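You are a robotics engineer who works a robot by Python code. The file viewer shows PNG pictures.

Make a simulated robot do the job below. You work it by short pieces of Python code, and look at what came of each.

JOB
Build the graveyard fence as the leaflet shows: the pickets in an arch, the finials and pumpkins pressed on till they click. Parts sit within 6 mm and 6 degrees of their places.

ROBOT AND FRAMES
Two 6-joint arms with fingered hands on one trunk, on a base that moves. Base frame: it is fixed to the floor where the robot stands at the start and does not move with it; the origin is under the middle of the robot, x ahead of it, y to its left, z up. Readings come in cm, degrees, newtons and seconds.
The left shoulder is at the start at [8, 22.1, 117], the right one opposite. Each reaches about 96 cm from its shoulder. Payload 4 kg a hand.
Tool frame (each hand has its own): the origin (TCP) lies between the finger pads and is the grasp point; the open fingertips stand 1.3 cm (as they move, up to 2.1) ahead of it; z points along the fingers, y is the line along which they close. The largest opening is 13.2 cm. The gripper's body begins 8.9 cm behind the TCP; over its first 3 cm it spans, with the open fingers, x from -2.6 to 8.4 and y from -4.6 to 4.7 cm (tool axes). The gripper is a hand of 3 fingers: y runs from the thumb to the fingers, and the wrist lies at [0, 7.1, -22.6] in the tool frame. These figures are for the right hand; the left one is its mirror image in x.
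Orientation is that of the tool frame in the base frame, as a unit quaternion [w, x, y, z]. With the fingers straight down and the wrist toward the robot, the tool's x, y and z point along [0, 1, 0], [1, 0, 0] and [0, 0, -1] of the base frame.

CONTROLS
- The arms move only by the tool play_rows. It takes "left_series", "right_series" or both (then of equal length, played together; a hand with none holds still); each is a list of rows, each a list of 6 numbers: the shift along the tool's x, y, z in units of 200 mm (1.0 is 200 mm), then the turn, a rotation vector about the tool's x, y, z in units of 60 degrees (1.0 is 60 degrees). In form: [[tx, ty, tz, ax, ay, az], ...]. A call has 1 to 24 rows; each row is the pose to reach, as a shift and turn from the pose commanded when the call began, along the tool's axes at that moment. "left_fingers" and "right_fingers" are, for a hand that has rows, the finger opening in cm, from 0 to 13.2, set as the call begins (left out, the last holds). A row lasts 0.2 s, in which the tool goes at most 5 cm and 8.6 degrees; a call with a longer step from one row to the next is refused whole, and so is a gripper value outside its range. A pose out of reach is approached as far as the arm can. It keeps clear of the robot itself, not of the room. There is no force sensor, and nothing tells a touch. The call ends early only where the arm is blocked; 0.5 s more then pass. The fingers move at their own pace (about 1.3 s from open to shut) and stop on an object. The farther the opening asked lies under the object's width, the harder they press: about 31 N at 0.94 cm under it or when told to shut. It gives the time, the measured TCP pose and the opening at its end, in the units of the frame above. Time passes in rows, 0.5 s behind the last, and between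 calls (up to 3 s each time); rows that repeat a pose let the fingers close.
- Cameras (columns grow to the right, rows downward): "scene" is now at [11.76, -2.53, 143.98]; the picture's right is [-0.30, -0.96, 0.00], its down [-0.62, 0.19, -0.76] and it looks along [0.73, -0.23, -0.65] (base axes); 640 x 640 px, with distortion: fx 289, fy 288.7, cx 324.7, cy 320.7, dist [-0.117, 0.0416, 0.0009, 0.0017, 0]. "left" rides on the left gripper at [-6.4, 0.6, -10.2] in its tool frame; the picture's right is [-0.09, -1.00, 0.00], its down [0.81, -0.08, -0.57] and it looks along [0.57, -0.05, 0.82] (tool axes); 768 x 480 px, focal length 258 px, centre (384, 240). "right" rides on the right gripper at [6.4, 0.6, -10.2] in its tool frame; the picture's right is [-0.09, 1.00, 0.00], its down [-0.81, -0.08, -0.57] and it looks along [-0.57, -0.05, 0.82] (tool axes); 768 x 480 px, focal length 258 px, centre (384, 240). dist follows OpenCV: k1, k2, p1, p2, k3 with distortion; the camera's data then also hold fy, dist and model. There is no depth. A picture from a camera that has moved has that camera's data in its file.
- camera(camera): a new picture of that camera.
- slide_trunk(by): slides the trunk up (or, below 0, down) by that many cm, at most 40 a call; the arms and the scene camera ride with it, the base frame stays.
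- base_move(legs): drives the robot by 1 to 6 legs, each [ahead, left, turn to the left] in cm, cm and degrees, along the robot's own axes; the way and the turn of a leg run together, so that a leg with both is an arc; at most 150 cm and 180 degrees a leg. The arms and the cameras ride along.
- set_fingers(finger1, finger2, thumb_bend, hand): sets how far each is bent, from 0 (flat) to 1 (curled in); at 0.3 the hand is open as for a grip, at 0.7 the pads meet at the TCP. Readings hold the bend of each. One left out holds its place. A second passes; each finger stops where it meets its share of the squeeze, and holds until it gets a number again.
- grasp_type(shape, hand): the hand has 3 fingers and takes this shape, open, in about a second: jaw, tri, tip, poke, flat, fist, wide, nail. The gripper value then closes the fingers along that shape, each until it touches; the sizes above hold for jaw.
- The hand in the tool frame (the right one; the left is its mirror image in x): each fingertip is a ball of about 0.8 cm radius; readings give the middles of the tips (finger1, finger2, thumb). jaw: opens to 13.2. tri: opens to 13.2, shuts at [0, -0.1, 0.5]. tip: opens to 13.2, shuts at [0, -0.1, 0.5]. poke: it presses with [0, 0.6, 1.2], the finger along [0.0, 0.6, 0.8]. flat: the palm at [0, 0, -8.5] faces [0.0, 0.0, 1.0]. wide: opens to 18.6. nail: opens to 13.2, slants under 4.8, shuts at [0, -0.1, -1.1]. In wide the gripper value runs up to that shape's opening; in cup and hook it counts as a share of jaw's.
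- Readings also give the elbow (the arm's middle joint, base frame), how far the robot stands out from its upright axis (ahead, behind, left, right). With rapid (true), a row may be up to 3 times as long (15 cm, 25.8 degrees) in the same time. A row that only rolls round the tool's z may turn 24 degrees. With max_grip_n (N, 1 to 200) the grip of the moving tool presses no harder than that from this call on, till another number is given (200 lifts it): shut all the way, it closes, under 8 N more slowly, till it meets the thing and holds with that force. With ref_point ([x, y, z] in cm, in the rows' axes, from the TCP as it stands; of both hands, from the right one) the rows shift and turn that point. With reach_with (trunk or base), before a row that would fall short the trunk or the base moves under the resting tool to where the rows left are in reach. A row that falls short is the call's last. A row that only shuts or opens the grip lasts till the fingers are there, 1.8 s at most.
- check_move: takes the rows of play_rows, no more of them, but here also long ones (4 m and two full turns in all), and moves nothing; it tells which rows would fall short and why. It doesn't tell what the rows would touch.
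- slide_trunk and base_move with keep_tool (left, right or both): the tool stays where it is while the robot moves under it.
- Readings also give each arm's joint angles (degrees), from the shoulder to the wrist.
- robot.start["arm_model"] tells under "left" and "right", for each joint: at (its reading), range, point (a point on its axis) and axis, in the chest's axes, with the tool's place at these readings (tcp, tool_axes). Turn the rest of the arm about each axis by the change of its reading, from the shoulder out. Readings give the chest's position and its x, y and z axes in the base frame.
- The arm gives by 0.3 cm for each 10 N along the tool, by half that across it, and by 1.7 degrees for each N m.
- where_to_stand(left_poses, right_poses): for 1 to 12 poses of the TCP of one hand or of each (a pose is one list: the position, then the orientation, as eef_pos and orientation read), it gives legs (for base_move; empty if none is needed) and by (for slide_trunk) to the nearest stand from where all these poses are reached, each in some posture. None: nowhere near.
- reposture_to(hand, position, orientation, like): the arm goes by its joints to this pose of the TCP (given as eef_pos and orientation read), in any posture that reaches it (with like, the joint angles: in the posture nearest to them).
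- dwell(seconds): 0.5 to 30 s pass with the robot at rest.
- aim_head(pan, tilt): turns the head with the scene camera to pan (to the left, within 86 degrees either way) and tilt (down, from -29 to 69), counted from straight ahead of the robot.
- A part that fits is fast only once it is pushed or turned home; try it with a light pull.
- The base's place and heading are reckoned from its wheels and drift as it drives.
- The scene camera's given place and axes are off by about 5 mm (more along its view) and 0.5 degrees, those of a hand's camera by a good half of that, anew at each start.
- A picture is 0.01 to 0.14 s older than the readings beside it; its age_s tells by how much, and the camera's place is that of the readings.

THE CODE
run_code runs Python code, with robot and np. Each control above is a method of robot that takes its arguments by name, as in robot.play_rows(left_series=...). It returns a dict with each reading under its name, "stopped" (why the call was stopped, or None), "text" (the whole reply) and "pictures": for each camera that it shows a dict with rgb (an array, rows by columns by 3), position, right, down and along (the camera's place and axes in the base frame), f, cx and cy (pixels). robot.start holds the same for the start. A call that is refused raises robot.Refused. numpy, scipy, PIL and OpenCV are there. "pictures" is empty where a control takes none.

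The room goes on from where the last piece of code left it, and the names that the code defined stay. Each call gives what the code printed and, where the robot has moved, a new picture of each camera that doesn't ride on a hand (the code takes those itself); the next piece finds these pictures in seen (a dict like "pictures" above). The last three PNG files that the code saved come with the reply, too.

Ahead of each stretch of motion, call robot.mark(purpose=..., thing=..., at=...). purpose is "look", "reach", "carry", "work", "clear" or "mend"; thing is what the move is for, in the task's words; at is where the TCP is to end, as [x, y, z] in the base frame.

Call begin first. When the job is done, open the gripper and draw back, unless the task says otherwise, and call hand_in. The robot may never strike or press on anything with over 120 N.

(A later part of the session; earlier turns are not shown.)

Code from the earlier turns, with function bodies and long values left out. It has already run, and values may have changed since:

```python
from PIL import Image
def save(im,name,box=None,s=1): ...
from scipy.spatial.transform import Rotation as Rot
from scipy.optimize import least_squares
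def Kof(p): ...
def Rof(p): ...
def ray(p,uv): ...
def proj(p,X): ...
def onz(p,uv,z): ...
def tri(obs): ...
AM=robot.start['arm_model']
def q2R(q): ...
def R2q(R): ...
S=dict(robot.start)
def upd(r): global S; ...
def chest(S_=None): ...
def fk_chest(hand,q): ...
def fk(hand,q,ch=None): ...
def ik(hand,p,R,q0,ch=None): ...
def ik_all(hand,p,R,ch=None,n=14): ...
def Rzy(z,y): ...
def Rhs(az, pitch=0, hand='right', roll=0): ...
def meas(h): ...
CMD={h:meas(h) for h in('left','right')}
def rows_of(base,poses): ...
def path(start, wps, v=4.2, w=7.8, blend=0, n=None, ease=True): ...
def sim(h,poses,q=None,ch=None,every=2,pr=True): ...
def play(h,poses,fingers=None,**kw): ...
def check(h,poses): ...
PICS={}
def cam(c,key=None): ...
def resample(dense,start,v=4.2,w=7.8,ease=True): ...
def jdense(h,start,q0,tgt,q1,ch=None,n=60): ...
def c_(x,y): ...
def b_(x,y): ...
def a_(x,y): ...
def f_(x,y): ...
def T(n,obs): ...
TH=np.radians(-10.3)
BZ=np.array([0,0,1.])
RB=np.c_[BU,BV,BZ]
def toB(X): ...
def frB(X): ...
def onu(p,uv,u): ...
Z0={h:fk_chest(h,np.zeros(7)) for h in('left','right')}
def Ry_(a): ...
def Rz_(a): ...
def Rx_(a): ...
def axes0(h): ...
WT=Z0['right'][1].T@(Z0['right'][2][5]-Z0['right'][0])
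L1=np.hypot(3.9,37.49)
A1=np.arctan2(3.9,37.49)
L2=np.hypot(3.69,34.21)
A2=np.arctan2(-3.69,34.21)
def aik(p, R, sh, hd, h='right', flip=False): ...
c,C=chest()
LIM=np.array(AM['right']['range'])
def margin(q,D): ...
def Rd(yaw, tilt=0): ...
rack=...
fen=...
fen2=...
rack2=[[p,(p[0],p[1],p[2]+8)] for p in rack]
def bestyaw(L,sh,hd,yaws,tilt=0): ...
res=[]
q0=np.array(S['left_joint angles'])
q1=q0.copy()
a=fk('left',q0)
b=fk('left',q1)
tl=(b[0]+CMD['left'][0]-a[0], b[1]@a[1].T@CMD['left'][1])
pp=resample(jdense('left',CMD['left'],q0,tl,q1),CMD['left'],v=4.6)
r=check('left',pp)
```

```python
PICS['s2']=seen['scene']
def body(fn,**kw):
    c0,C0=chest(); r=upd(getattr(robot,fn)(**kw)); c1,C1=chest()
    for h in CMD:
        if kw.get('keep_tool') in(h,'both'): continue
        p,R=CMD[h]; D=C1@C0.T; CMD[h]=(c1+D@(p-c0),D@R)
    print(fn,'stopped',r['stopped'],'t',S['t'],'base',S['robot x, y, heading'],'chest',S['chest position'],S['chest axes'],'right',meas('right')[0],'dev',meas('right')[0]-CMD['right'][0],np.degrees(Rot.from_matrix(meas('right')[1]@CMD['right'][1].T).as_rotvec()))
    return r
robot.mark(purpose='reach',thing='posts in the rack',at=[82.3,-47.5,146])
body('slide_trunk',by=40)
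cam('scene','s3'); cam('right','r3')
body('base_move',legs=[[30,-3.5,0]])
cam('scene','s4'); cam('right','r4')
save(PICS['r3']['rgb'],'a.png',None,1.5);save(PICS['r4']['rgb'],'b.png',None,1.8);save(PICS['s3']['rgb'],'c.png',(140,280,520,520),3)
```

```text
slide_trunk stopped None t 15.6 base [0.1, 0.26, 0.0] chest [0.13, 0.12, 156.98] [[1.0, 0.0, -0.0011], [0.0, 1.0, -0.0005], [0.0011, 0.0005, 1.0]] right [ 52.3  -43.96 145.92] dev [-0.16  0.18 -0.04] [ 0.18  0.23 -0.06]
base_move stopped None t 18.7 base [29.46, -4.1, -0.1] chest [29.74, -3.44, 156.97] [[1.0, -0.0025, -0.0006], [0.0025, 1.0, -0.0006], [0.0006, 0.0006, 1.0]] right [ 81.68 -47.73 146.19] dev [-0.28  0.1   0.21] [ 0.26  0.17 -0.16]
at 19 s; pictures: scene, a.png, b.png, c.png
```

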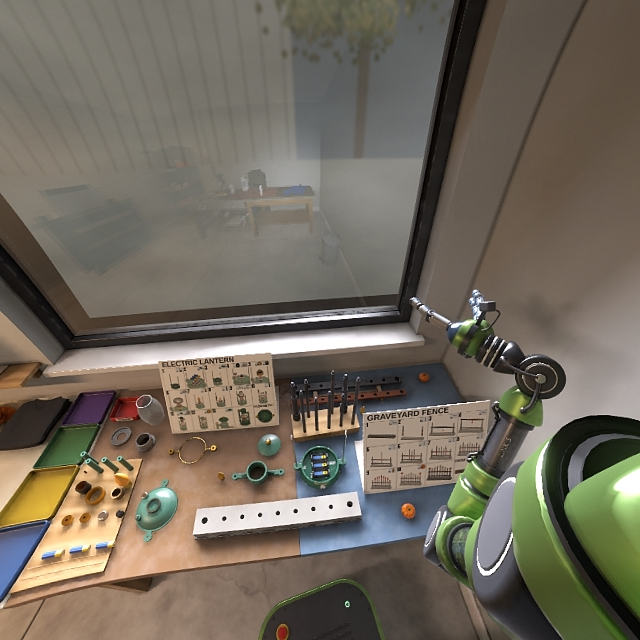

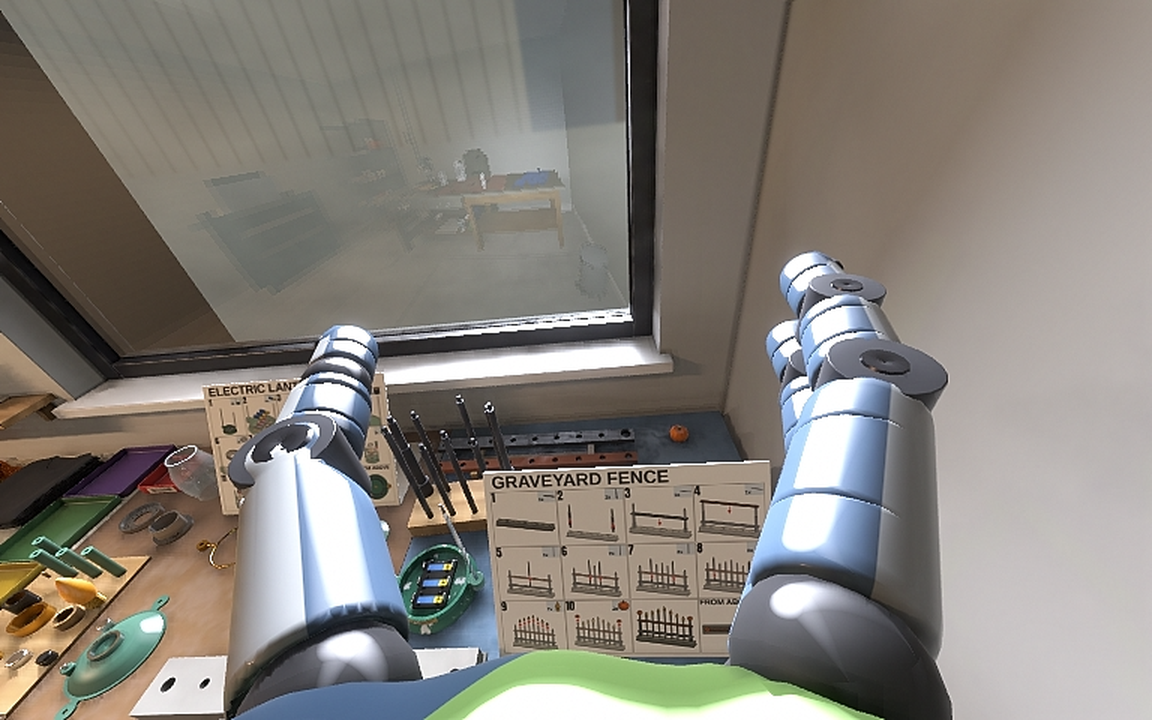

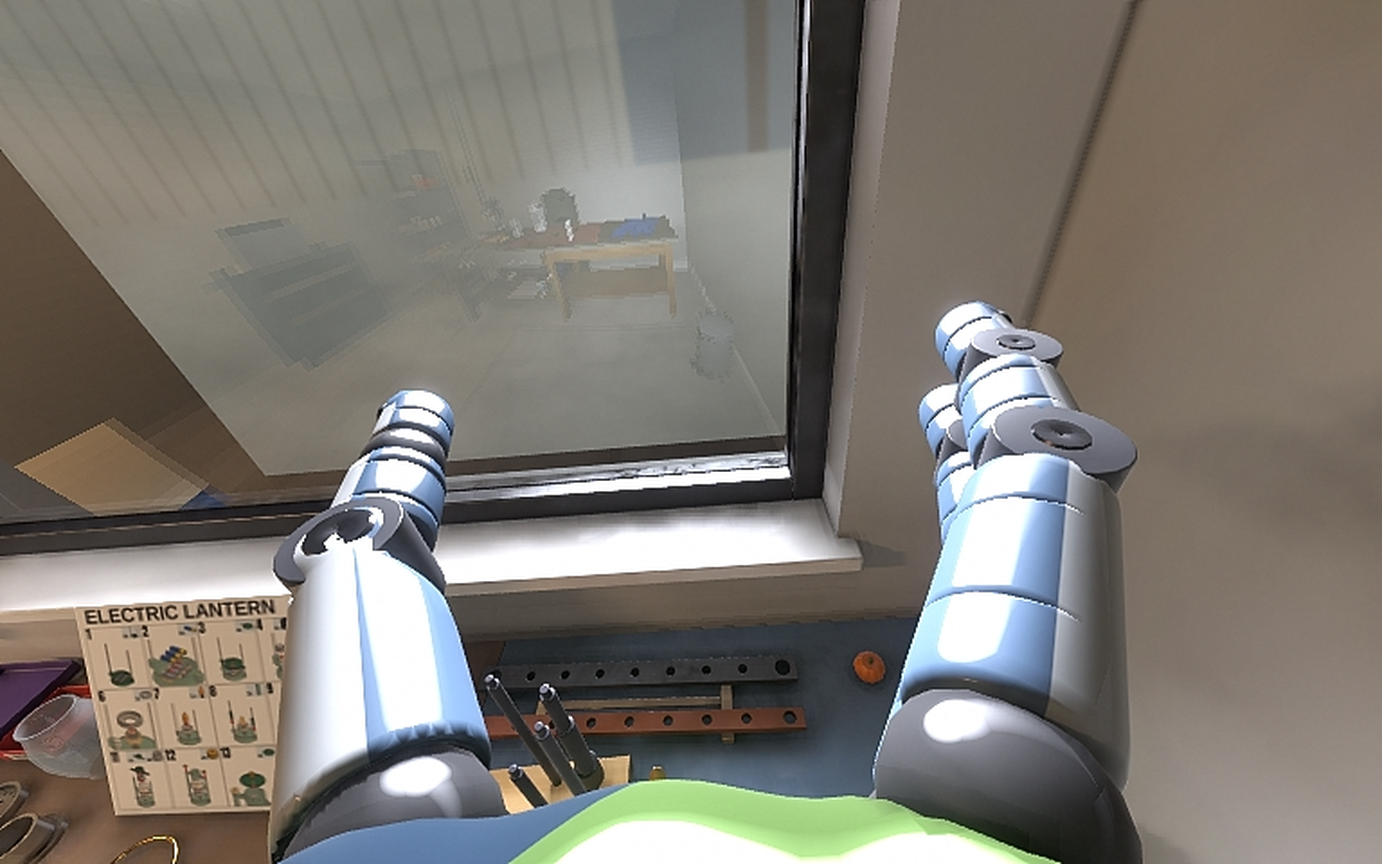

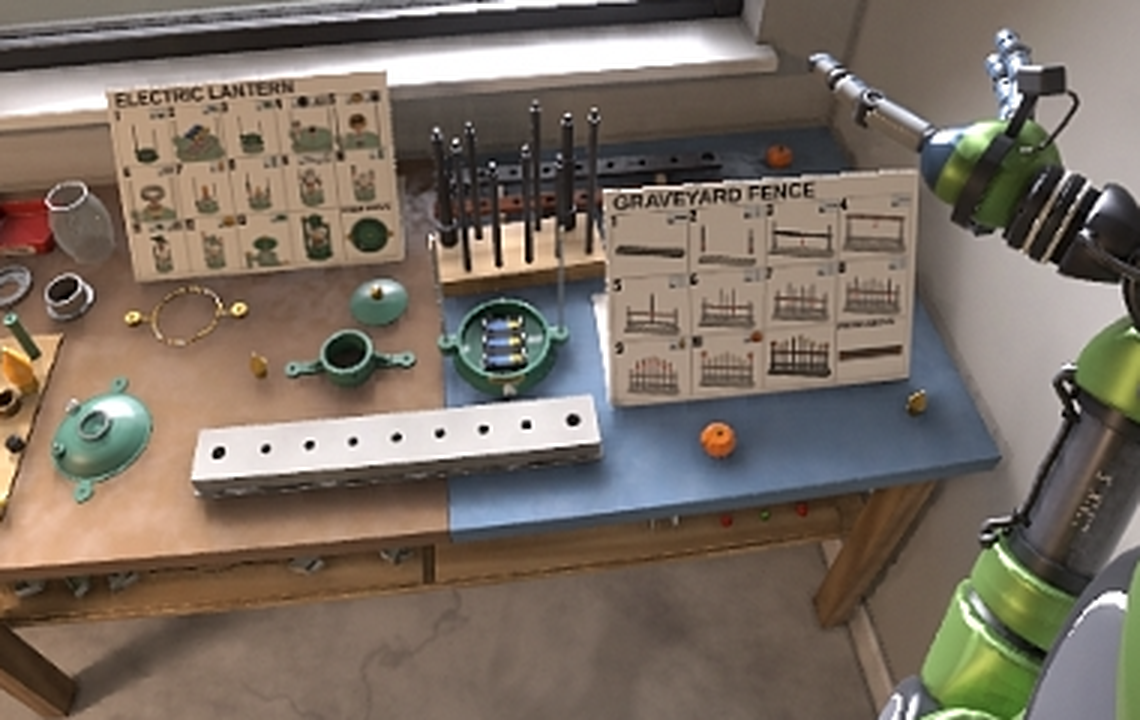

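```python
def shoulder(h='right'):
    c,C=chest(); return c+C@np.array([7.68,-22.13 if h=='right' else 22.04,0]),np.degrees(np.arctan2(C[1,0],C[0,0]))
shb,hd=shoulder(); shB=toB(shb); hdB=hd-np.degrees(TH); print(shB,hdB)
for nm,p,y in [('postL',(102.3,5.1,103.5),-25),('postL up',(102.3,5.1,115),-25),('postR',(103.2,-13.2,103.5),-22),('h1',(68.9,34.8,104),10),('h1',(68.9,34.8,112),10),('h9',(68.9,-9.7,104),-20),('h5',(68.9,12.5,131),20),('h5',(68.9,12.5,131),30),('h8',(68.9,-3.7,124),0),('rail',(68.9,12.5,110),0),('rail',(68.9,12.5,88),0)]:
    for t in(0,10):
        q,E,W,D=aik(p,Rd(y,t),shB,hdB); print(nm,p,y,t,q,'elbow',E,'D %.1f'%D)
s4,r4,r3,s3=PICS['s4'],PICS['r4'],PICS['r3'],PICS['s3']
print('pumpkin2',toB(onz(s4,(423.5,377),82)),toB(onz(r4,(869/1.8,667/1.8),82)),'finial',toB(onz(r4,(657/1.8,772/1.8),84)))
for z in(82,83,84,85): print(z,'dark R hole',toB(onz(r4,(783/1.8-.5,667/1.8-.5),z)),toB(onz(r3,(624/1.5-.5,435/1.5-.5),z)),'red R hole',toB(onz(r4,(790/1.8-.5,716/1.8-.5),z)))
save(s4['rgb'],'a.png',(270,350,470,550),6)
```

```text
[ 41.34 -18.5  156.98] 10.15675056225856
postL (102.3, 5.1, 103.5) -25 0 [-15.82  38.81   0.    50.43 146.58  65.38  58.68] elbow [ 65.19  -6.87 130.21] D 68.1
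postL (102.3, 5.1, 103.5) -25 10 [-18.73  33.89   0.    56.36 136.03  63.25  64.74] elbow [ 62.48  -6.83 128.03] D 66.8
postL up (102.3, 5.1, 115) -25 0 [-15.82  39.78   0.    67.95 149.55  81.12  48.49] elbow [ 65.59  -6.68 130.66] D 63.7
postL up (102.3, 5.1, 115) -25 10 [-18.73  35.14   0.    73.47 140.49  77.02  51.77] elbow [ 63.03  -6.53 128.57] D 62.0
postR (103.2, -13.2, 103.5) -22 0 [  1.98  28.79   0.    67.47 158.47  61.9   34.48] elbow [ 62.59 -15.44 126.  ] D 63.9
postR (103.2, -13.2, 103.5) -22 10 [ -0.1   22.96   0.    74.05 150.21  55.49  39.98] elbow [ 59.26 -15.25 123.98] D 61.8
h1 (68.9, 34.8, 104) 10 0 [-58.26  29.02   0.    67.93 145.52  75.92  60.65] elbow [ 49.28   1.58 126.09] D 63.7
h1 (68.9, 34.8, 104) 10 10 [-61.7   25.56   0.    70.85 135.02  73.21  66.21] elbow [ 47.47   0.22 124.84] D 62.8
h1 (68.9, 34.8, 112) 10 0 [-58.26  30.7    0.    78.61 146.61  86.19  53.67] elbow [ 49.61   2.42 126.73] D 60.3
h1 (68.9, 34.8, 112) 10 10 [-61.7   27.09   0.    81.85 136.92  82.24  57.31] elbow [ 47.74   1.03 125.38] D 59.2
h9 (68.9, -9.7, 104) -20 0 [-18.04 -21.58   0.   127.58 150.62  78.29  47.02] elbow [ 32.38 -23.3  120.68] D 38.6
h9 (68.9, -9.7, 104) -20 10 [-25.67 -25.87   0.   127.77 138.43  73.13  57.75] elbow [ 30.92 -26.01 121.54] D 38.5
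h5 (68.9, 12.5, 131) 20 0 [-43.64  22.63   0.   133.16 155.94 118.5   15.06] elbow [ 51.98  -3.95 123.88] D 35.6
h5 (68.9, 12.5, 131) 20 10 [-47.4   17.29   0.   138.38 150.27 109.44  15.45] elbow [ 49.31  -5.95 122.34] D 32.7
h5 (68.9, 12.5, 131) 30 0 [-41.87  22.11   0.   134.21 164.23 117.37   9.77] elbow [ 52.25  -4.52 123.71] D 35.0
h5 (68.9, 12.5, 131) 30 10 [-44.48  16.35   0.   140.11 160.36 107.97  10.08] elbow [ 49.61  -6.84 122.1 ] D 31.7
h8 (68.9, -3.7, 124) 0 0 [-25.67   0.19   0.   147.81 156.04 111.78  19.52] elbow [ 44.6  -16.14 119.5 ] D 27.3
h8 (68.9, -3.7, 124) 0 10 [-31.41  -6.81   0.   151.3  148.78 100.81  23.11] elbow [ 40.91 -18.88 119.29] D 25.3
rail (68.9, 12.5, 110) 0 0 [-46.37   2.09   0.   116.09 147.43  92.7   47.39] elbow [ 44.24 -14.1  119.66] D 44.5
rail (68.9, 12.5, 110) 0 10 [-51.55  -1.66   0.   117.52 137.42  87.23  52.49] elbow [ 42.67 -16.02 119.39] D 43.8
rail (68.9, 12.5, 88) 0 0 [-46.37   0.05   0.    81.06 142.48  61.98  68.96] elbow [ 43.51 -15.22 119.49] D 59.5
rail (68.9, 12.5, 88) 0 10 [-51.55  -2.29   0.    80.91 129.45  61.08  80.38] elbow [ 42.47 -16.39 119.36] D 59.5
pumpkin2 [116.14 -52.59  82.  ] [114.85 -52.7   82.  ] finial [101.96 -22.03  84.  ]
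82 dark R hole [115.65 -40.02  82.  ] [115.99 -39.12  82.  ] red R hole [108.76 -39.88  82.  ]
83 dark R hole [115.13 -39.92  83.  ] [115.04 -39.06  83.  ] red R hole [108.34 -39.79  83.  ]
84 dark R hole [114.6  -39.82  84.  ] [114.09 -38.99  84.  ] red R hole [107.91 -39.69  84.  ]
85 dark R hole [114.08 -39.72  85.  ] [113.14 -38.92  85.  ] red R hole [107.49 -39.59  85.  ]
at 19 s; pictures: a.png
```

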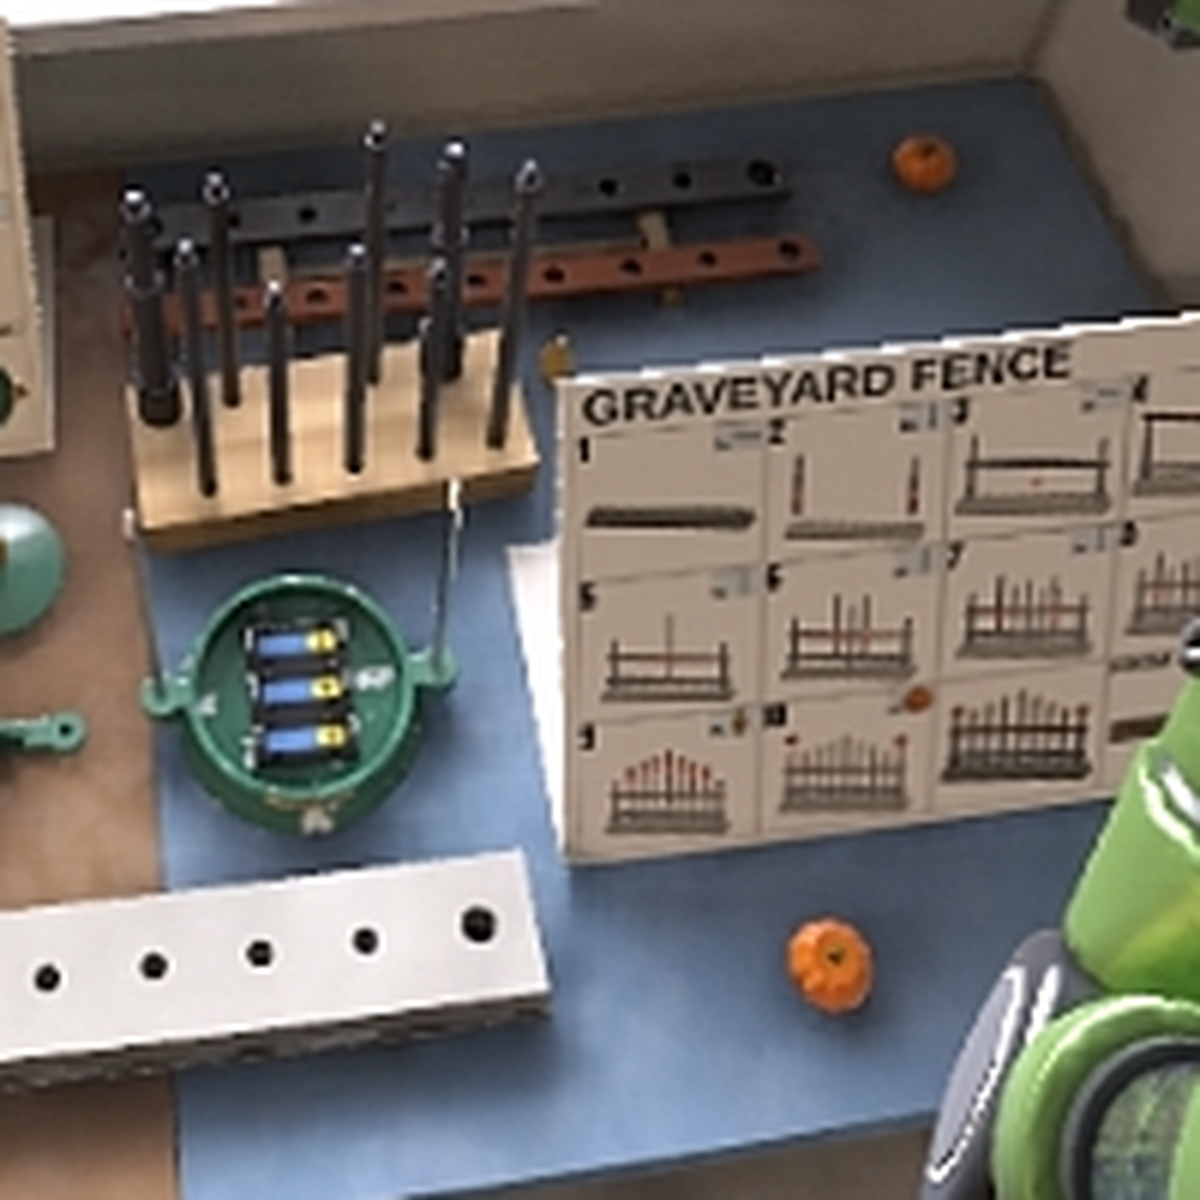

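```python
def PB(p,R): return frB(p),RB@R
def inB(pose): return toB(pose[0]),RB.T@pose[1]
def qof(poseB,flip=True):
    shb,hd=shoulder(); return aik(poseB[0],poseB[1],toB(shb),hd-np.degrees(TH),flip=flip)
tB=(np.array([101,-8,124.]),Rd(-25))
q1=qof(tB)[0]; q0=np.array(S['right_joint angles']); print(q0,q1)
for s in np.linspace(0,1,11):
    p,R,pts=fk('right',q0+(q1-q0)*s); pB,RBB=inB((p,R))
    print('%.1f'%s,pB,'z',RBB[:,2],'cam',pB+RBB@[6.4,.6,-10.2],'look',RBB@[-.57,-.05,.82],'el',toB(pts[3]),'wr',toB(pts[5]))
```

```text
[  50.4    8.9    0.   135.7  -97.9   84.3 -124.8] [  -4.05   36.26    0.     90.48  -24.08  -93.24 -149.51]
0.0 [ 88.69 -32.37 146.34] z [1. 0. 0.] cam [ 78.48 -33.01 152.72] look [ 0.82  0.05 -0.57] el [ 48.71 -24.65 120.56] wr [ 66.13 -39.45 146.28]
0.1 [ 91.85 -31.96 152.59] z [ 0.98 -0.02  0.22] cam [ 80.54 -33.84 156.3 ] look [ 0.92  0.17 -0.35] el [ 50.68 -24.92 121.06] wr [ 70.07 -38.44 146.06]
0.2 [ 94.47 -33.07 157.11] z [ 0.93 -0.11  0.35] cam [ 82.73 -35.47 158.45] look [ 0.96  0.22 -0.15] el [ 52.73 -24.85 121.65] wr [ 73.99 -36.84 145.9 ]
0.3 [ 97.34 -35.12 159.1 ] z [ 0.9  -0.24  0.37] cam [ 85.48 -37.31 158.81] look [ 0.98  0.21 -0.01] el [ 54.81 -24.42 122.31] wr [ 77.79 -34.64 145.8 ]
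0.4 [100.85 -37.03 158.16] z [ 0.88 -0.38  0.27] cam [ 88.92 -38.58 157.32] look [0.98 0.17 0.05] el [ 56.87 -23.65 123.06] wr [ 81.4  -31.86 145.75]
0.5 [104.79 -37.57 154.38] z [ 0.88 -0.46  0.08] cam [ 92.77 -38.51 154.17] look [0.99 0.12 0.01] el [ 58.85 -22.52 123.88] wr [ 84.72 -28.51 145.75]
0.6 [108.39 -35.79 148.36] z [ 0.86 -0.47 -0.19] cam [ 96.45 -36.59 149.84] look [ 0.99  0.11 -0.12] el [ 60.7  -21.05 124.78] wr [ 87.69 -24.65 145.81]
0.7 [110.59 -31.3  141.08] z [ 0.78 -0.39 -0.49] cam [ 99.26 -32.67 144.98] look [ 0.94  0.16 -0.31] el [ 62.37 -19.26 125.75] wr [ 90.22 -20.31 145.93]
0.8 [110.37 -24.46 133.78] z [ 0.61 -0.26 -0.75] cam [100.58 -27.07 140.32] look [ 0.82  0.26 -0.52] el [ 63.82 -17.19 126.79] wr [ 92.25 -15.54 146.09]
0.9 [107.16 -16.25 127.74] z [ 0.34 -0.11 -0.93] cam [100.07 -20.43 136.55] look [ 0.6   0.38 -0.7 ] el [ 65.   -14.85 127.9 ] wr [ 93.73 -10.42 146.3 ]
1.0 [101.1   -8.01 124.03] z [ 0. -0. -1.] cam [ 97.8  -13.55 134.22] look [ 0.29  0.49 -0.82] el [ 65.86 -12.29 129.07] wr [ 94.59  -5.02 146.56]
at 19 s; pictures: none, as the robot has not moved
```

```python
t=PB(*tB)
robot.mark(purpose='reach',thing='left post',at=list(t[0]))
r=upd(robot.reposture_to(hand='right',position=list(map(float,t[0])),orientation=list(map(float,R2q(t[1]))),like=list(map(float,q1))))
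print(r['text']); CMD['right']=t
print(meas('right')[0]-t[0])
a=cam('right','r5'); save(a['rgb'],'a.png',None,1.8)
```

```text
t: 24.1
left_eef_pos: [46.12, 70.38, 101.08]
left_orientation: [-0.022, 0.245, 0.938, 0.245]
left_opening: 13.17
left_shape: jaw
left_bend: [0.3, 0.3, 0.3]
left_fingertips: [[-1.22, 7.37, 0.55], [1.25, 7.36, 0.51], [-0.04, -7.44, 0.4]]
left_joint angles: [78.3, 14.9, 0.0, 85.8, -12.8, -110.6, -17.7]
left_elbow: [40.52, 31.62, 121.69]
right_eef_pos: [97.92, -25.86, 123.94]
right_orientation: [0.0, -0.459, 0.888, -0.002]
right_opening: 13.18
right_shape: jaw
right_bend: [0.3, 0.3, 0.3]
right_fingertips: [[1.14, 7.39, 0.47], [-1.16, 7.42, 0.49], [0.05, -7.53, 0.41]]
right_joint angles: [-4.2, 36.0, 0.0, 91.6, -24.2, -94.0, -149.7]
right_elbow: [62.84, -24.06, 128.77]
trunk travel left (down, up): [-82.2, 1.8]
robot x, y, heading: [29.45, -4.09, -0.1]
stands out: [76.1, 29.0, 81.8, 29.6]
chest position: [29.92, -3.43, 156.91]
chest axes: [[1.0, -0.0025, -0.0022], [0.0025, 1.0, -0.0012], [0.0022, 0.0012, 1.0]]
head pan, tilt: [-17.2, 40.4]
[-0.02  0.07 -0.06]
at 24 s; pictures: scene, a.png
```

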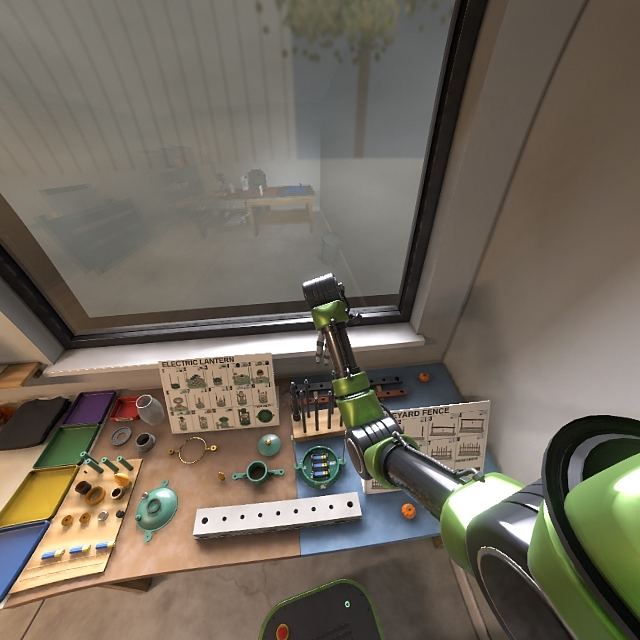

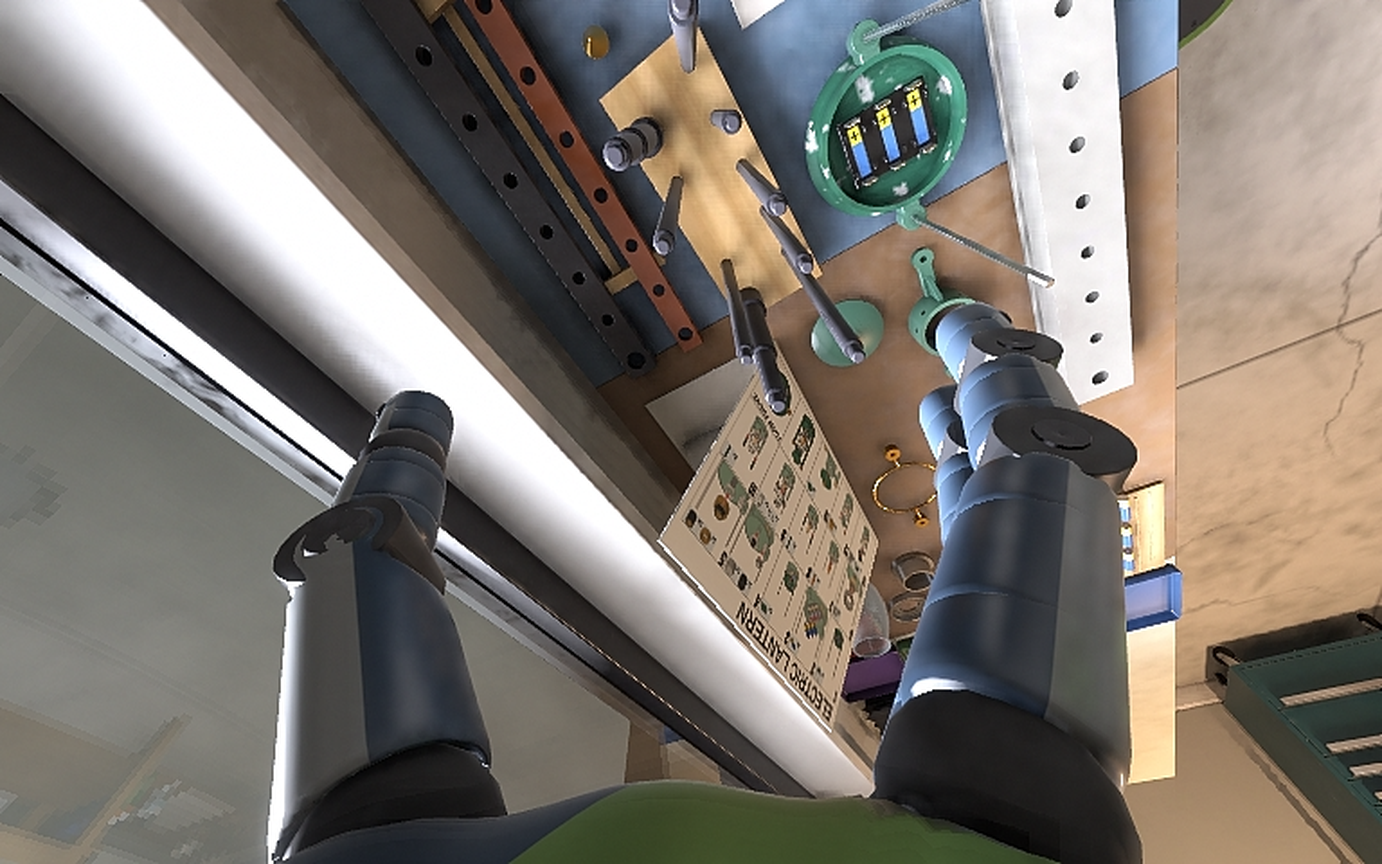

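```python
from PIL import ImageDraw
PICS['s5']=seen['scene']
p,R=meas('right'); r5=PICS['r5']
print(R.T@(r5['position']-p)); print((R.T@Rof(r5)).T.round(4).tolist())
def zoom(key,box,s,name,pts=None,gain=1,gamma=1,tick=10,lines=None):
    p=PICS[key] if isinstance(key,str) else key
    im=np.clip(255*(p['rgb'].astype(float)*gain/255)**gamma,0,255).astype(np.uint8)
    x0,y0,x1,y1=[int(b) for b in box]
    I=Image.fromarray(im).crop((x0,y0,x1,y1)).resize((int((x1-x0)*s),int((y1-y0)*s)),Image.BICUBIC); d=ImageDraw.Draw(I)
    f=lambda x,y:((x-x0+.5)*s,(y-y0+.5)*s)
    if tick:
        for x in range(-(-x0//tick)*tick,x1,tick): X=f(x,0)[0]; d.line([X,0,X,6],fill=(255,255,0)); d.text((X-8,7),str(x),fill=(255,255,0))
        for y in range(-(-y0//tick)*tick,y1,tick): Y=f(0,y)[1]; d.line([0,Y,6,Y],fill=(255,255,0)); d.text((8,Y-5),str(y),fill=(255,255,0))
    if pts is not None:
        for q in np.array(pts).reshape(-1,2): X,Y=f(*q); d.line([X-4,Y,X+4,Y],fill=(255,0,0)); d.line([X,Y-4,X,Y+4],fill=(255,0,0))
    for L in (lines or []):
        col=(0,255,0)
        if isinstance(L,tuple): L,col=L
        d.line([f(*q) for q in L],fill=col)
    if name: I.save(name)
    return I
zoom('r5',(190,0,500,240),4.6,'a.png',gamma=.7,tick=20)
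zoom('r5',(500,0,680,240),4.6,'b.png',tick=20)
zoom('r4',(250,350,500,450),5.5,'c.png',gamma=.7,tick=20)
```

```text
[  6.27   0.51 -10.18]
[[-0.095, 0.9955, -0.0006], [-0.8142, -0.0781, -0.5754], [-0.5728, -0.0542, 0.8179]]
at 24 s; pictures: a.png, b.png, c.png
```

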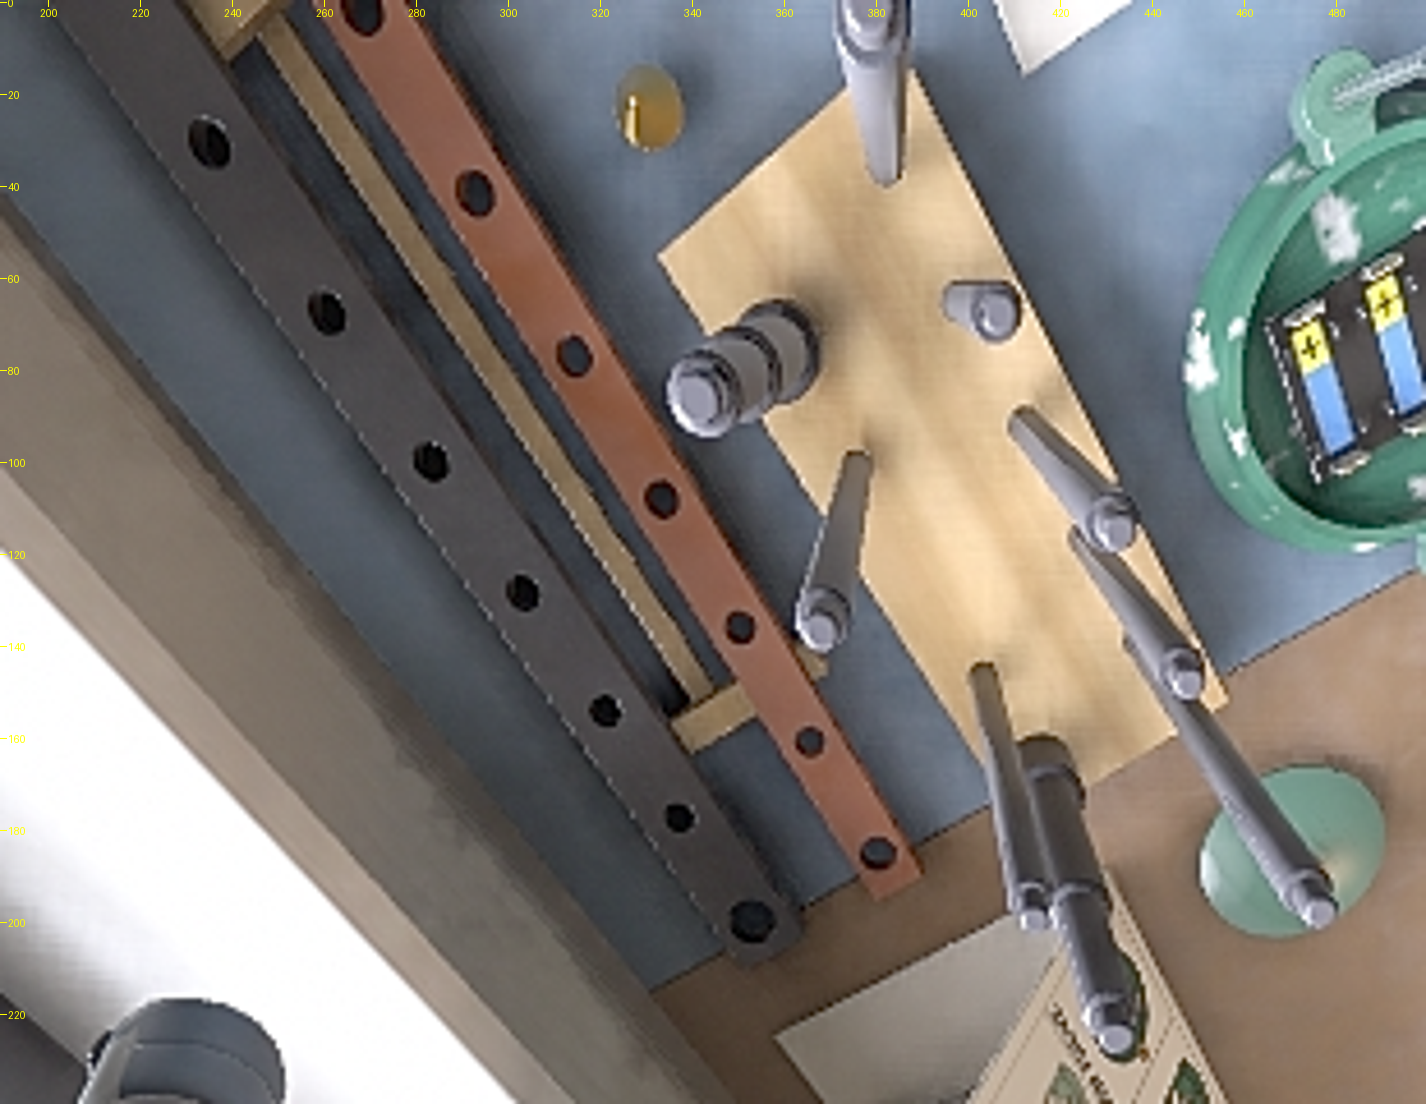

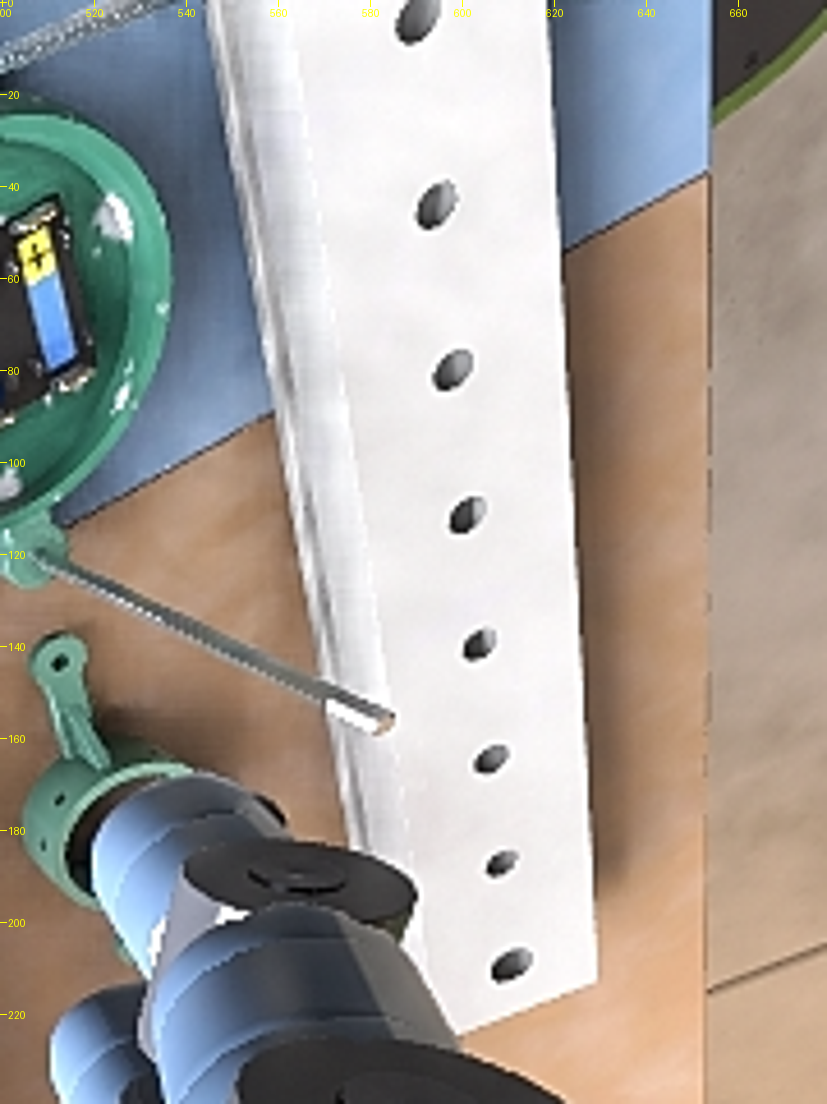

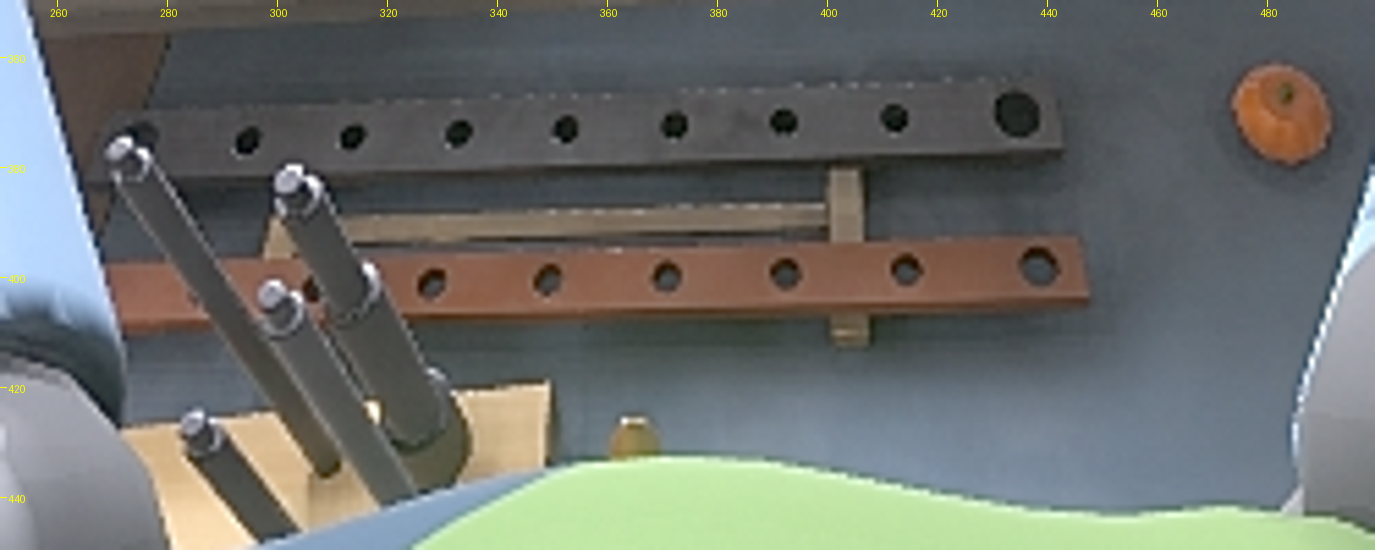

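```python
from scipy import ndimage as ndi
def blob(key,uv,r=6,ch=None,frac=.5):
    p=PICS[key] if isinstance(key,str) else key
    g=p['rgb'].astype(float); g=g.mean(2) if ch is None else g[...,ch]
    uv=np.array(uv,float)
    for it in range(3):
        U=4; n=int(2*(r+2)*U)+1; xs=uv[0]+(np.arange(n)-n//2)/U; ys=uv[1]+(np.arange(n)-n//2)/U
        X,Y=np.meshgrid(xs,ys); P=ndi.map_coordinates(g,[Y,X],order=1,mode='nearest'); rr=np.hypot(X-uv[0],Y-uv[1])
        bg=np.median(P[(rr>r)&(rr<r+2)]); lo=P[rr<r*.7].min()
        m=(P<lo+(bg-lo)*frac)&(rr<r+1); lab,_=ndi.label(m)
        k=lab[np.unravel_index(np.argmin(np.where(rr<r*.7,P,1e9)),P.shape)]
        m=ndi.binary_fill_holes(lab==k); uv=np.array([X[m].mean(),Y[m].mean()])
    return uv,np.sqrt(m.sum()/U/U/np.pi)
OBS={}; STAND={}
def ob(l,k,uv,s=.5): OBS.setdefault(l,{})[k]=(np.array(uv,float),s)
for k in('s0','s1','s2','s3','r1','r2','r3'): STAND[k]=0
for k in('s4','s5','r4','r5'): STAND[k]=1
hv=np.array([34.8,28.8,23.37,17.93,12.5,7.07,1.63,-3.8,-9.75])
H0=frB(np.c_[np.full(9,68.9),hv,np.full(9,84.35)])
vis=dict(s1=range(9),s2=range(9),s3=range(9),s4=range(9),s5=range(9),r1=range(9),r2=[3,4,5,6],r3=[0,1],r5=range(8))
for k,ids in vis.items():
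    out=[]
    for i in ids:
        pr_=proj(PICS[k],H0[i]); rad=4 if k[0]=='s' else (5 if k in('r1','r3') and i<5 else 8)
        uv,a=blob(k,pr_,rad,frac=.8 if k=='r5' else .5); ob('H%d'%(i+1),k,uv,.25); out.append((np.round(uv-pr_,1).tolist(),round(float(a),1)))
    print(k,out)
z5=lambda x,y:(190+x/4.6-.5,y/4.6-.5)
z4=lambda x,y:(250+x/5.5-.5,350+y/5.5-.5)
for i,(x,y) in enumerate([(752,921),(679,818),(605,710),(523,592),(431,461),(327,313),(209,142)]): ob('D%d'%(i+1),'r5',z5(x,y))
for i,(x,y) in enumerate([(878,853),(810,742),(740,627),(661,498),(574,356),(475,193)]): ob('E%d'%(i+1),'r5',z5(x,y))
for i,(x,y) in enumerate([(247,140),(353,136),(459,132),(566,128),(675,125),(784,121),(894,118),(1017,113)]): ob('D%d'%(i+2),'r4',z4(x,y))
for i,(x,y) in enumerate([(431,283),(548,279),(667,276),(786,273),(906,269),(1038,265)]): ob('E%d'%(i+4),'r4',z4(x,y))
for n,(x,y) in dict(postR=(699,398),T2=(820,633),P5=(997,314),P4=(1114,524),P3=(1184,682),P1=(1320,912),P2=(1033,917),postL=(1116,1037)).items(): ob(n,'r5',z5(x,y))
for n,(x,y) in dict(T2=(119,149),postR=(289,178),T1=(272,292),P5=(194,420)).items(): ob(n,'r4',z4(x,y))
for n,a,b in [('T1',(509,85),(416,35)),('T2',(383,96),(291,100)),('postR',(452,136),(391,141)),('postL',(174,155),(72,210)),('P1',(211,153),(46,187)),('P2',(244,148),(137,187)),('P3',(290,213),(148,266)),('P4',(362,171),(221,205)),('P5',(432,201),(321,235))]:
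    ob(n,'s1',c_(*a),.7); ob(n,'r1',b_(*b),.7)
z6=lambda x,y:(270+x/6-.5,350+y/6-.5)
for n,(x,y) in dict(postL=(133,197),P2=(214,179),P1=(185,245),P3=(274,289),P4=(356,250),T2=(376,129),postR=(454,149),T1=(530,166)).items(): ob(n,'s4',z6(x,y),.7)
for n,L in dict(LTL=[('s1',c_(528,228)),('r1',b_(355,258)),('r2',a_(20,178)),('s4',z6(556,380))],LBL=[('s1',c_(550,735)),('r1',b_(308,950)),('r2',a_(120,1115)),('s4',z6(567,864))],seam=[('s1',c_(187,968)),('r1',f_(519,563)),('r2',f_(65,745)),('r5',(500+709/4.6-.5,172/4.6-.5))],rackFL=[('s1',c_(186,508)),('r1',b_(88,583)),('r5',z5(1228,703))],rackBR=[('r4',z4(549,381)),('r5',z5(657,256))],rodL=[('s1',c_(150,308)),('r1',f_(562,252)),('r2',f_(146,259)),('r5',(500+388/4.6-.5,722/4.6-.5))],LTR=[('s1',c_(1200,213)),('r2',a_(1447,30)),('r3',(769/1.5-.5,461/1.5-.5))]).items():
    for k,uv in L: ob(n,k,uv,.8)
CAL=dict(r=np.zeros(6),s=np.zeros(6)); STO={1:np.zeros(3)}; PN={}; LM={}
def corr(p,c,st=None,pn=None):
    R=Rof(p); o=np.array(p['position'],float)
    if pn is not None: c=c+pn
    o=o+R@c[:3]; R=R@Rot.from_rotvec(np.radians(c[3:])).as_matrix()
    if st is not None:
        D=Rz_(np.radians(st[2])); piv=np.array([35.,-5,0]); o=piv+D@(o-piv)+[st[0],st[1],0]; R=D@R
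    q=dict(p); q.update(position=o,right=R[:,0],down=R[:,1],along=R[:,2]); return q
def fastproj(p,X):
    c=(X-p['position'])@np.c_[p['right'],p['down'],p['along']]; x,y=c[:,0]/c[:,2],c[:,1]/c[:,2]
    if 'dist' in p:
        k1,k2,p1,p2,k3=p['dist']; r2_=x*x+y*y; f=1+k1*r2_+k2*r2_**2
        x,y=x*f+2*p1*x*y+p2*(r2_+2*x*x),y*f+p1*(r2_+2*y*y)+2*p2*x*y
    return np.c_[p['f']*x+p['cx'],p.get('fy',p['f'])*y+p['cy']]
def BA(ref=1,pn_s=(.04,.08),verbose=True,fixcal=False):
    names=[n for n in OBS if len(OBS[n])>=2]; keys=sorted({k for n in names for k in OBS[n]}); sts=sorted({STAND[k] for k in keys}-{ref})
    X0=np.array([LM[n] if n in LM else tri([(PICS[k],o[0]) for k,o in OBS[n].items()])[0] for n in names])
    per={k:([i for i,n in enumerate(names) if k in OBS[n]]) for k in keys}
    UV={k:np.array([OBS[names[i]][k][0] for i in per[k]]) for k in keys}; SG={k:np.array([OBS[names[i]][k][1] for i in per[k]]) for k in keys}
    ns,nk=len(sts),len(keys)
    def un(x): return dict(r=x[:6],s=x[6:12]),dict(zip(sts,x[12:12+3*ns].reshape(-1,3))),dict(zip(keys,x[12+3*ns:12+3*ns+6*nk].reshape(-1,6))),x[12+3*ns+6*nk:].reshape(-1,3)
    def res(x,det=False):
        c,st,pn,X=un(x); o=[];d={}
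        for k in keys:
            e=fastproj(corr(PICS[k],c[k[0]],st.get(STAND[k]),pn[k]),X[per[k]])-UV[k]; d[k]=e; e=e/SG[k][:,None]
            o.append((np.sign(e)*np.sqrt(8*(np.sqrt(1+e*e/4)-1))).ravel()); o.append(pn[k]/np.repeat(pn_s,3))
        if det: return d
        o+=[c['r']/np.repeat([.2,.25],3),c['s']/np.repeat([.4,.4],3)]+[s/[2,2,1.5] for s in st.values()]
        return np.concatenate(o)
    x0=np.r_[CAL['r'],CAL['s'],np.ravel([STO.get(s,np.zeros(3)) for s in sts]),np.ravel([PN.get(k,np.zeros(6)) for k in keys]),X0.ravel()]
    s=least_squares(res,x0,method='lm',max_nfev=25*len(x0)); c,st,pn,X=un(s.x)
    CAL.update(c); STO.clear(); STO.update(st); PN.update(pn); LM.update(dict(zip(names,X)))
    sd=np.sqrt(np.diag(np.linalg.inv(s.jac.T@s.jac)))
    if verbose:
        print('cost',2*s.cost,'n',len(s.fun)-len(x0),'cal',c,'sd',sd[:12],'stands',st)
        for k,e in res(s.x,True).items(): print(k,'rms %.2f'%np.sqrt((e**2).mean()),'pn',pn[k],[(names[i],ee.round(1).tolist()) for i,ee in zip(per[k],e) if np.abs(ee).max()>1.2])
    return dict(zip(names,sd[12+3*ns+6*nk:].reshape(-1,3)))
sd=BA()
for n in LM: print(n,toB(LM[n]),sd[n])
```

```text
s1 [([-0.6, -0.5], 2.5), ([-0.9, -0.6], 1.7), ([-0.8, -0.7], 1.7), ([-0.9, -0.5], 1.8), ([-0.9, -0.7], 1.7), ([-0.6, -0.6], 1.8), ([-0.7, -0.6], 1.7), ([-0.6, -0.7], 1.7), ([-0.6, -0.6], 2.5)]
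s2 [([-0.6, -0.6], 2.6), ([-0.9, -0.6], 1.8), ([-0.8, -0.6], 1.7), ([-0.9, -0.6], 1.8), ([-0.9, -0.6], 1.7), ([-0.7, -0.6], 1.7), ([-0.7, -0.6], 1.8), ([-0.6, -0.6], 1.7), ([-0.7, -0.6], 2.5)]
s3 [([-0.6, -1.6], 2.0), ([-0.8, -1.6], 1.4), ([-0.7, -1.7], 1.4), ([-0.7, -1.6], 1.3), ([-0.6, -1.6], 1.4), ([-0.6, -1.6], 1.4), ([-0.4, -1.5], 1.4), ([-0.5, -1.6], 1.5), ([-0.5, -1.5], 2.1)]
s4 [([-0.3, -0.5], 2.9), ([-0.4, -0.5], 2.0), ([-0.3, -0.5], 2.0), ([-0.3, -0.6], 2.0), ([-0.2, -0.5], 2.0), ([-0.0, -0.5], 2.0), ([-0.0, -0.5], 2.0), ([0.2, -0.3], 2.0), ([0.2, -0.4], 2.8)]
s5 [([-0.2, -0.7], 3.0), ([-0.3, -0.6], 2.0), ([-0.3, -0.7], 2.0), ([-0.4, -0.6], 2.0), ([-0.1, -0.6], 2.0), ([-0.0, -0.6], 2.0), ([0.1, -0.6], 2.0), ([0.1, -0.4], 2.0), ([0.1, -0.5], 2.8)]
r1 [([0.4, 1.3], 2.3), ([0.3, 1.2], 1.6), ([0.3, 1.3], 1.8), ([0.2, 1.3], 2.0), ([0.3, 1.4], 2.2), ([0.3, 1.5], 2.4), ([0.2, 1.7], 2.7), ([0.4, 1.8], 3.1), ([0.5, 2.0], 5.1)]
r2 [([5.8, 0.4], 3.7), ([4.9, 0.7], 3.9), ([4.3, 0.9], 4.0), ([3.9, 0.9], 4.1)]
r3 [([-0.8, 2.1], 3.9), ([-0.9, 2.0], 2.7)]
r5 [([-1.4, -0.5], 4.0), ([-1.5, -0.4], 3.1), ([-1.5, -0.6], 3.4), ([-1.9, -0.4], 3.5), ([-1.9, -0.7], 4.0), ([-2.0, -0.8], 4.4), ([-2.3, -0.8], 4.8), ([-2.2, -3.4], 6.5)]
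cost 63.822637718621436 n 194 cal {'r': array([ 0.18,  0.07, -0.08,  0.3 , -0.03,  0.02]), 's': array([ 0.27,  0.04, -0.24, -0.24,  0.02,  0.08])} sd [0.07 0.09 0.12 0.09 0.07 0.11 0.24 0.2  0.19 0.12 0.14 0.12] stands {0: array([-0.63, -0.16,  0.01])}
r1 rms 0.31 pn [ 0.02  0.    0.01 -0.01  0.06 -0.04] []
r2 rms 0.28 pn [ 0.    0.01 -0.03 -0.04 -0.1  -0.02] []
r3 rms 0.12 pn [ 0.   -0.01  0.01  0.09  0.06  0.02] []
r4 rms 0.14 pn [-0.01  0.   -0.   -0.01 -0.02  0.02] []
r5 rms 0.23 pn [-0.    0.    0.01  0.   -0.    0.01] []
s1 rms 0.32 pn [-0.   -0.    0.    0.01 -0.03  0.01] [('P1', [-0.3, -1.2])]
s2 rms 0.07 pn [-0.   -0.   -0.    0.01 -0.02  0.01] []
s3 rms 0.08 pn [-0.    0.   -0.   -0.03 -0.01  0.01] []
s4 rms 0.26 pn [ 0.01  0.    0.   -0.    0.04 -0.  ] []
s5 rms 0.09 pn [ 0.01 -0.   -0.   -0.01  0.02 -0.03] []
H1 [68.61 34.89 83.8 ] [0.14 0.22 0.19]
H2 [68.6  28.9  83.81] [0.14 0.21 0.18]
H3 [68.6  23.37 83.84] [0.13 0.2  0.18]
H4 [68.62 17.91 83.78] [0.13 0.19 0.17]
H5 [68.58 12.4  83.8 ] [0.13 0.18 0.17]
H6 [68.55  6.9  83.81] [0.13 0.17 0.17]
H7 [68.54  1.41 83.8 ] [0.13 0.16 0.17]
H8 [68.48 -4.19 83.86] [0.13 0.16 0.17]
H9 [ 68.51 -10.12  83.79] [0.14 0.15 0.19]
D2 [116.25  -1.2   82.84] [0.4  0.22 0.83]
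D3 [116.11  -6.72  82.9 ] [0.34 0.15 0.73]
D4 [116.06 -12.15  82.8 ] [0.3  0.12 0.65]
D5 [116.05 -17.57  82.64] [0.26 0.12 0.58]
D6 [116.06 -23.07  82.39] [0.23 0.15 0.53]
D7 [115.87 -28.56  82.57] [0.21 0.17 0.48]
E4 [109.11 -12.03  82.8 ] [0.21 0.12 0.57]
E5 [109.11 -17.45  82.58] [0.19 0.12 0.51]
E6 [109.06 -22.96  82.39] [0.17 0.13 0.47]
postR [102.19 -13.7  106.19] [0.12 0.09 0.17]
T2 [102.    -9.08 109.06] [0.12 0.09 0.16]
P5 [ 96.18 -11.78 104.2 ] [0.11 0.09 0.16]
P4 [ 95.88  -7.31 106.5 ] [0.11 0.11 0.16]
P3 [ 95.72  -2.68 104.09] [0.11 0.12 0.17]
P1 [ 95.35   2.   109.03] [0.11 0.13 0.15]
P2 [101.48  -0.02 106.51] [0.13 0.13 0.17]
postL [101.2    4.54 106.14] [0.13 0.14 0.17]
T1 [ 96.46 -16.35 111.55] [0.13 0.09 0.15]
LTL [ 86.89 -16.05 106.36] [0.25 0.12 0.16]
LBL [ 71.59 -15.87  80.5 ] [0.23 0.17 0.33]
seam [57.59  6.45 79.54] [0.15 0.2  0.21]
rackFL [93.16  6.1  83.62] [0.18 0.19 0.28]
rackBR [104.52 -18.19  83.71] [0.19 0.14 0.63]
rodL [ 82.95   5.6  105.03] [0.13 0.15 0.14]
LTR [ 85.88 -58.05 106.35] [0.33 0.25 0.18]
at 24 s; pictures: none, as the robot has not moved
```

```python
CUR=[1]
def shot(key,c='right'):
    p=cam(c,key); STAND[key]=CUR[0]; p['S']=dict(S); p['cmd']=CMD['right']; return p
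def C(key):
    return corr(PICS[key],CAL[key[0]],STO.get(STAND[key]),PN.get(key))
CT=None
def toolof(key,nominal=False):
    # tool pose from the hand camera's given pose (nominal mount), in the present frame
    p=PICS[key]; R=Rof(p)@RCT.T; return np.array(p['position'])-R@PCT,R
# nominal mount from the readings so far
zc=np.array([-.5735,-.0535,.8175]); xc=np.array([-.0929,.9957,0]); zc/=np.linalg.norm(zc); xc-=zc*(xc@zc); xc/=np.linalg.norm(xc)
RCT=np.c_[xc,np.cross(zc,xc),zc]; PCT=np.array([6.4,.6,-10.2]); print(RCT.T)
def goB(wps,fingers=None,v=4.2,w=7.8,n=None,chk=True,**kw):
    pp=path(CMD['right'],[PB(np.array(p,float),R) for p,R in wps],v=v,w=w,n=n)
    if chk:
        m=[margin(*[qof(inB(x))[k] for k in(0,3)]) for x in pp]
        print('rows',len(pp),'min margin %.1f'%min(m))
        assert min(m)>0.5
    return play('right',pp,fingers,**kw)
pl_=toB(LM['postL'])
robot.mark(purpose='reach',thing='left post',at=list(frB([pl_[0],pl_[1],103.5])))
goB([((101.2,2.5,118.5),Rd(-25)),((pl_[0],pl_[1],111.2),Rd(-25))],fingers=4.5)
a=shot('r6'); print(S['right_fingertips'],S['right_bend'])
print('tool from cam',inB(toolof('r6'))[0],np.degrees(Rot.from_matrix(toolof('r6')[1]@CMD['right'][1].T).as_rotvec()))
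zoom('r6',(0,0,768,480),1.8,'a.png',pts=proj(C('r6'),np.array(list(LM.values()))),tick=50)
```

```text
[[-0.09  1.   -0.  ]
 [-0.81 -0.08 -0.58]
 [-0.57 -0.05  0.82]]
rows 6 min margin 21.9
right t 25.8 at [100.36 -13.6  111.12] dev [-0.02  0.03 -0.08] rot dev [-0.2  -0.11 -0.03] open 3.98 chest z 156.91
[[1.13, 2.59, 0.33], [-1.22, 2.56, 0.39], [-0.11, -2.43, 0.14]] [0.6, 0.6, 0.59]
tool from cam [101.27   4.55 111.13] [-0.18 -0.13 -0.15]
at 26 s; pictures: scene, a.png
```

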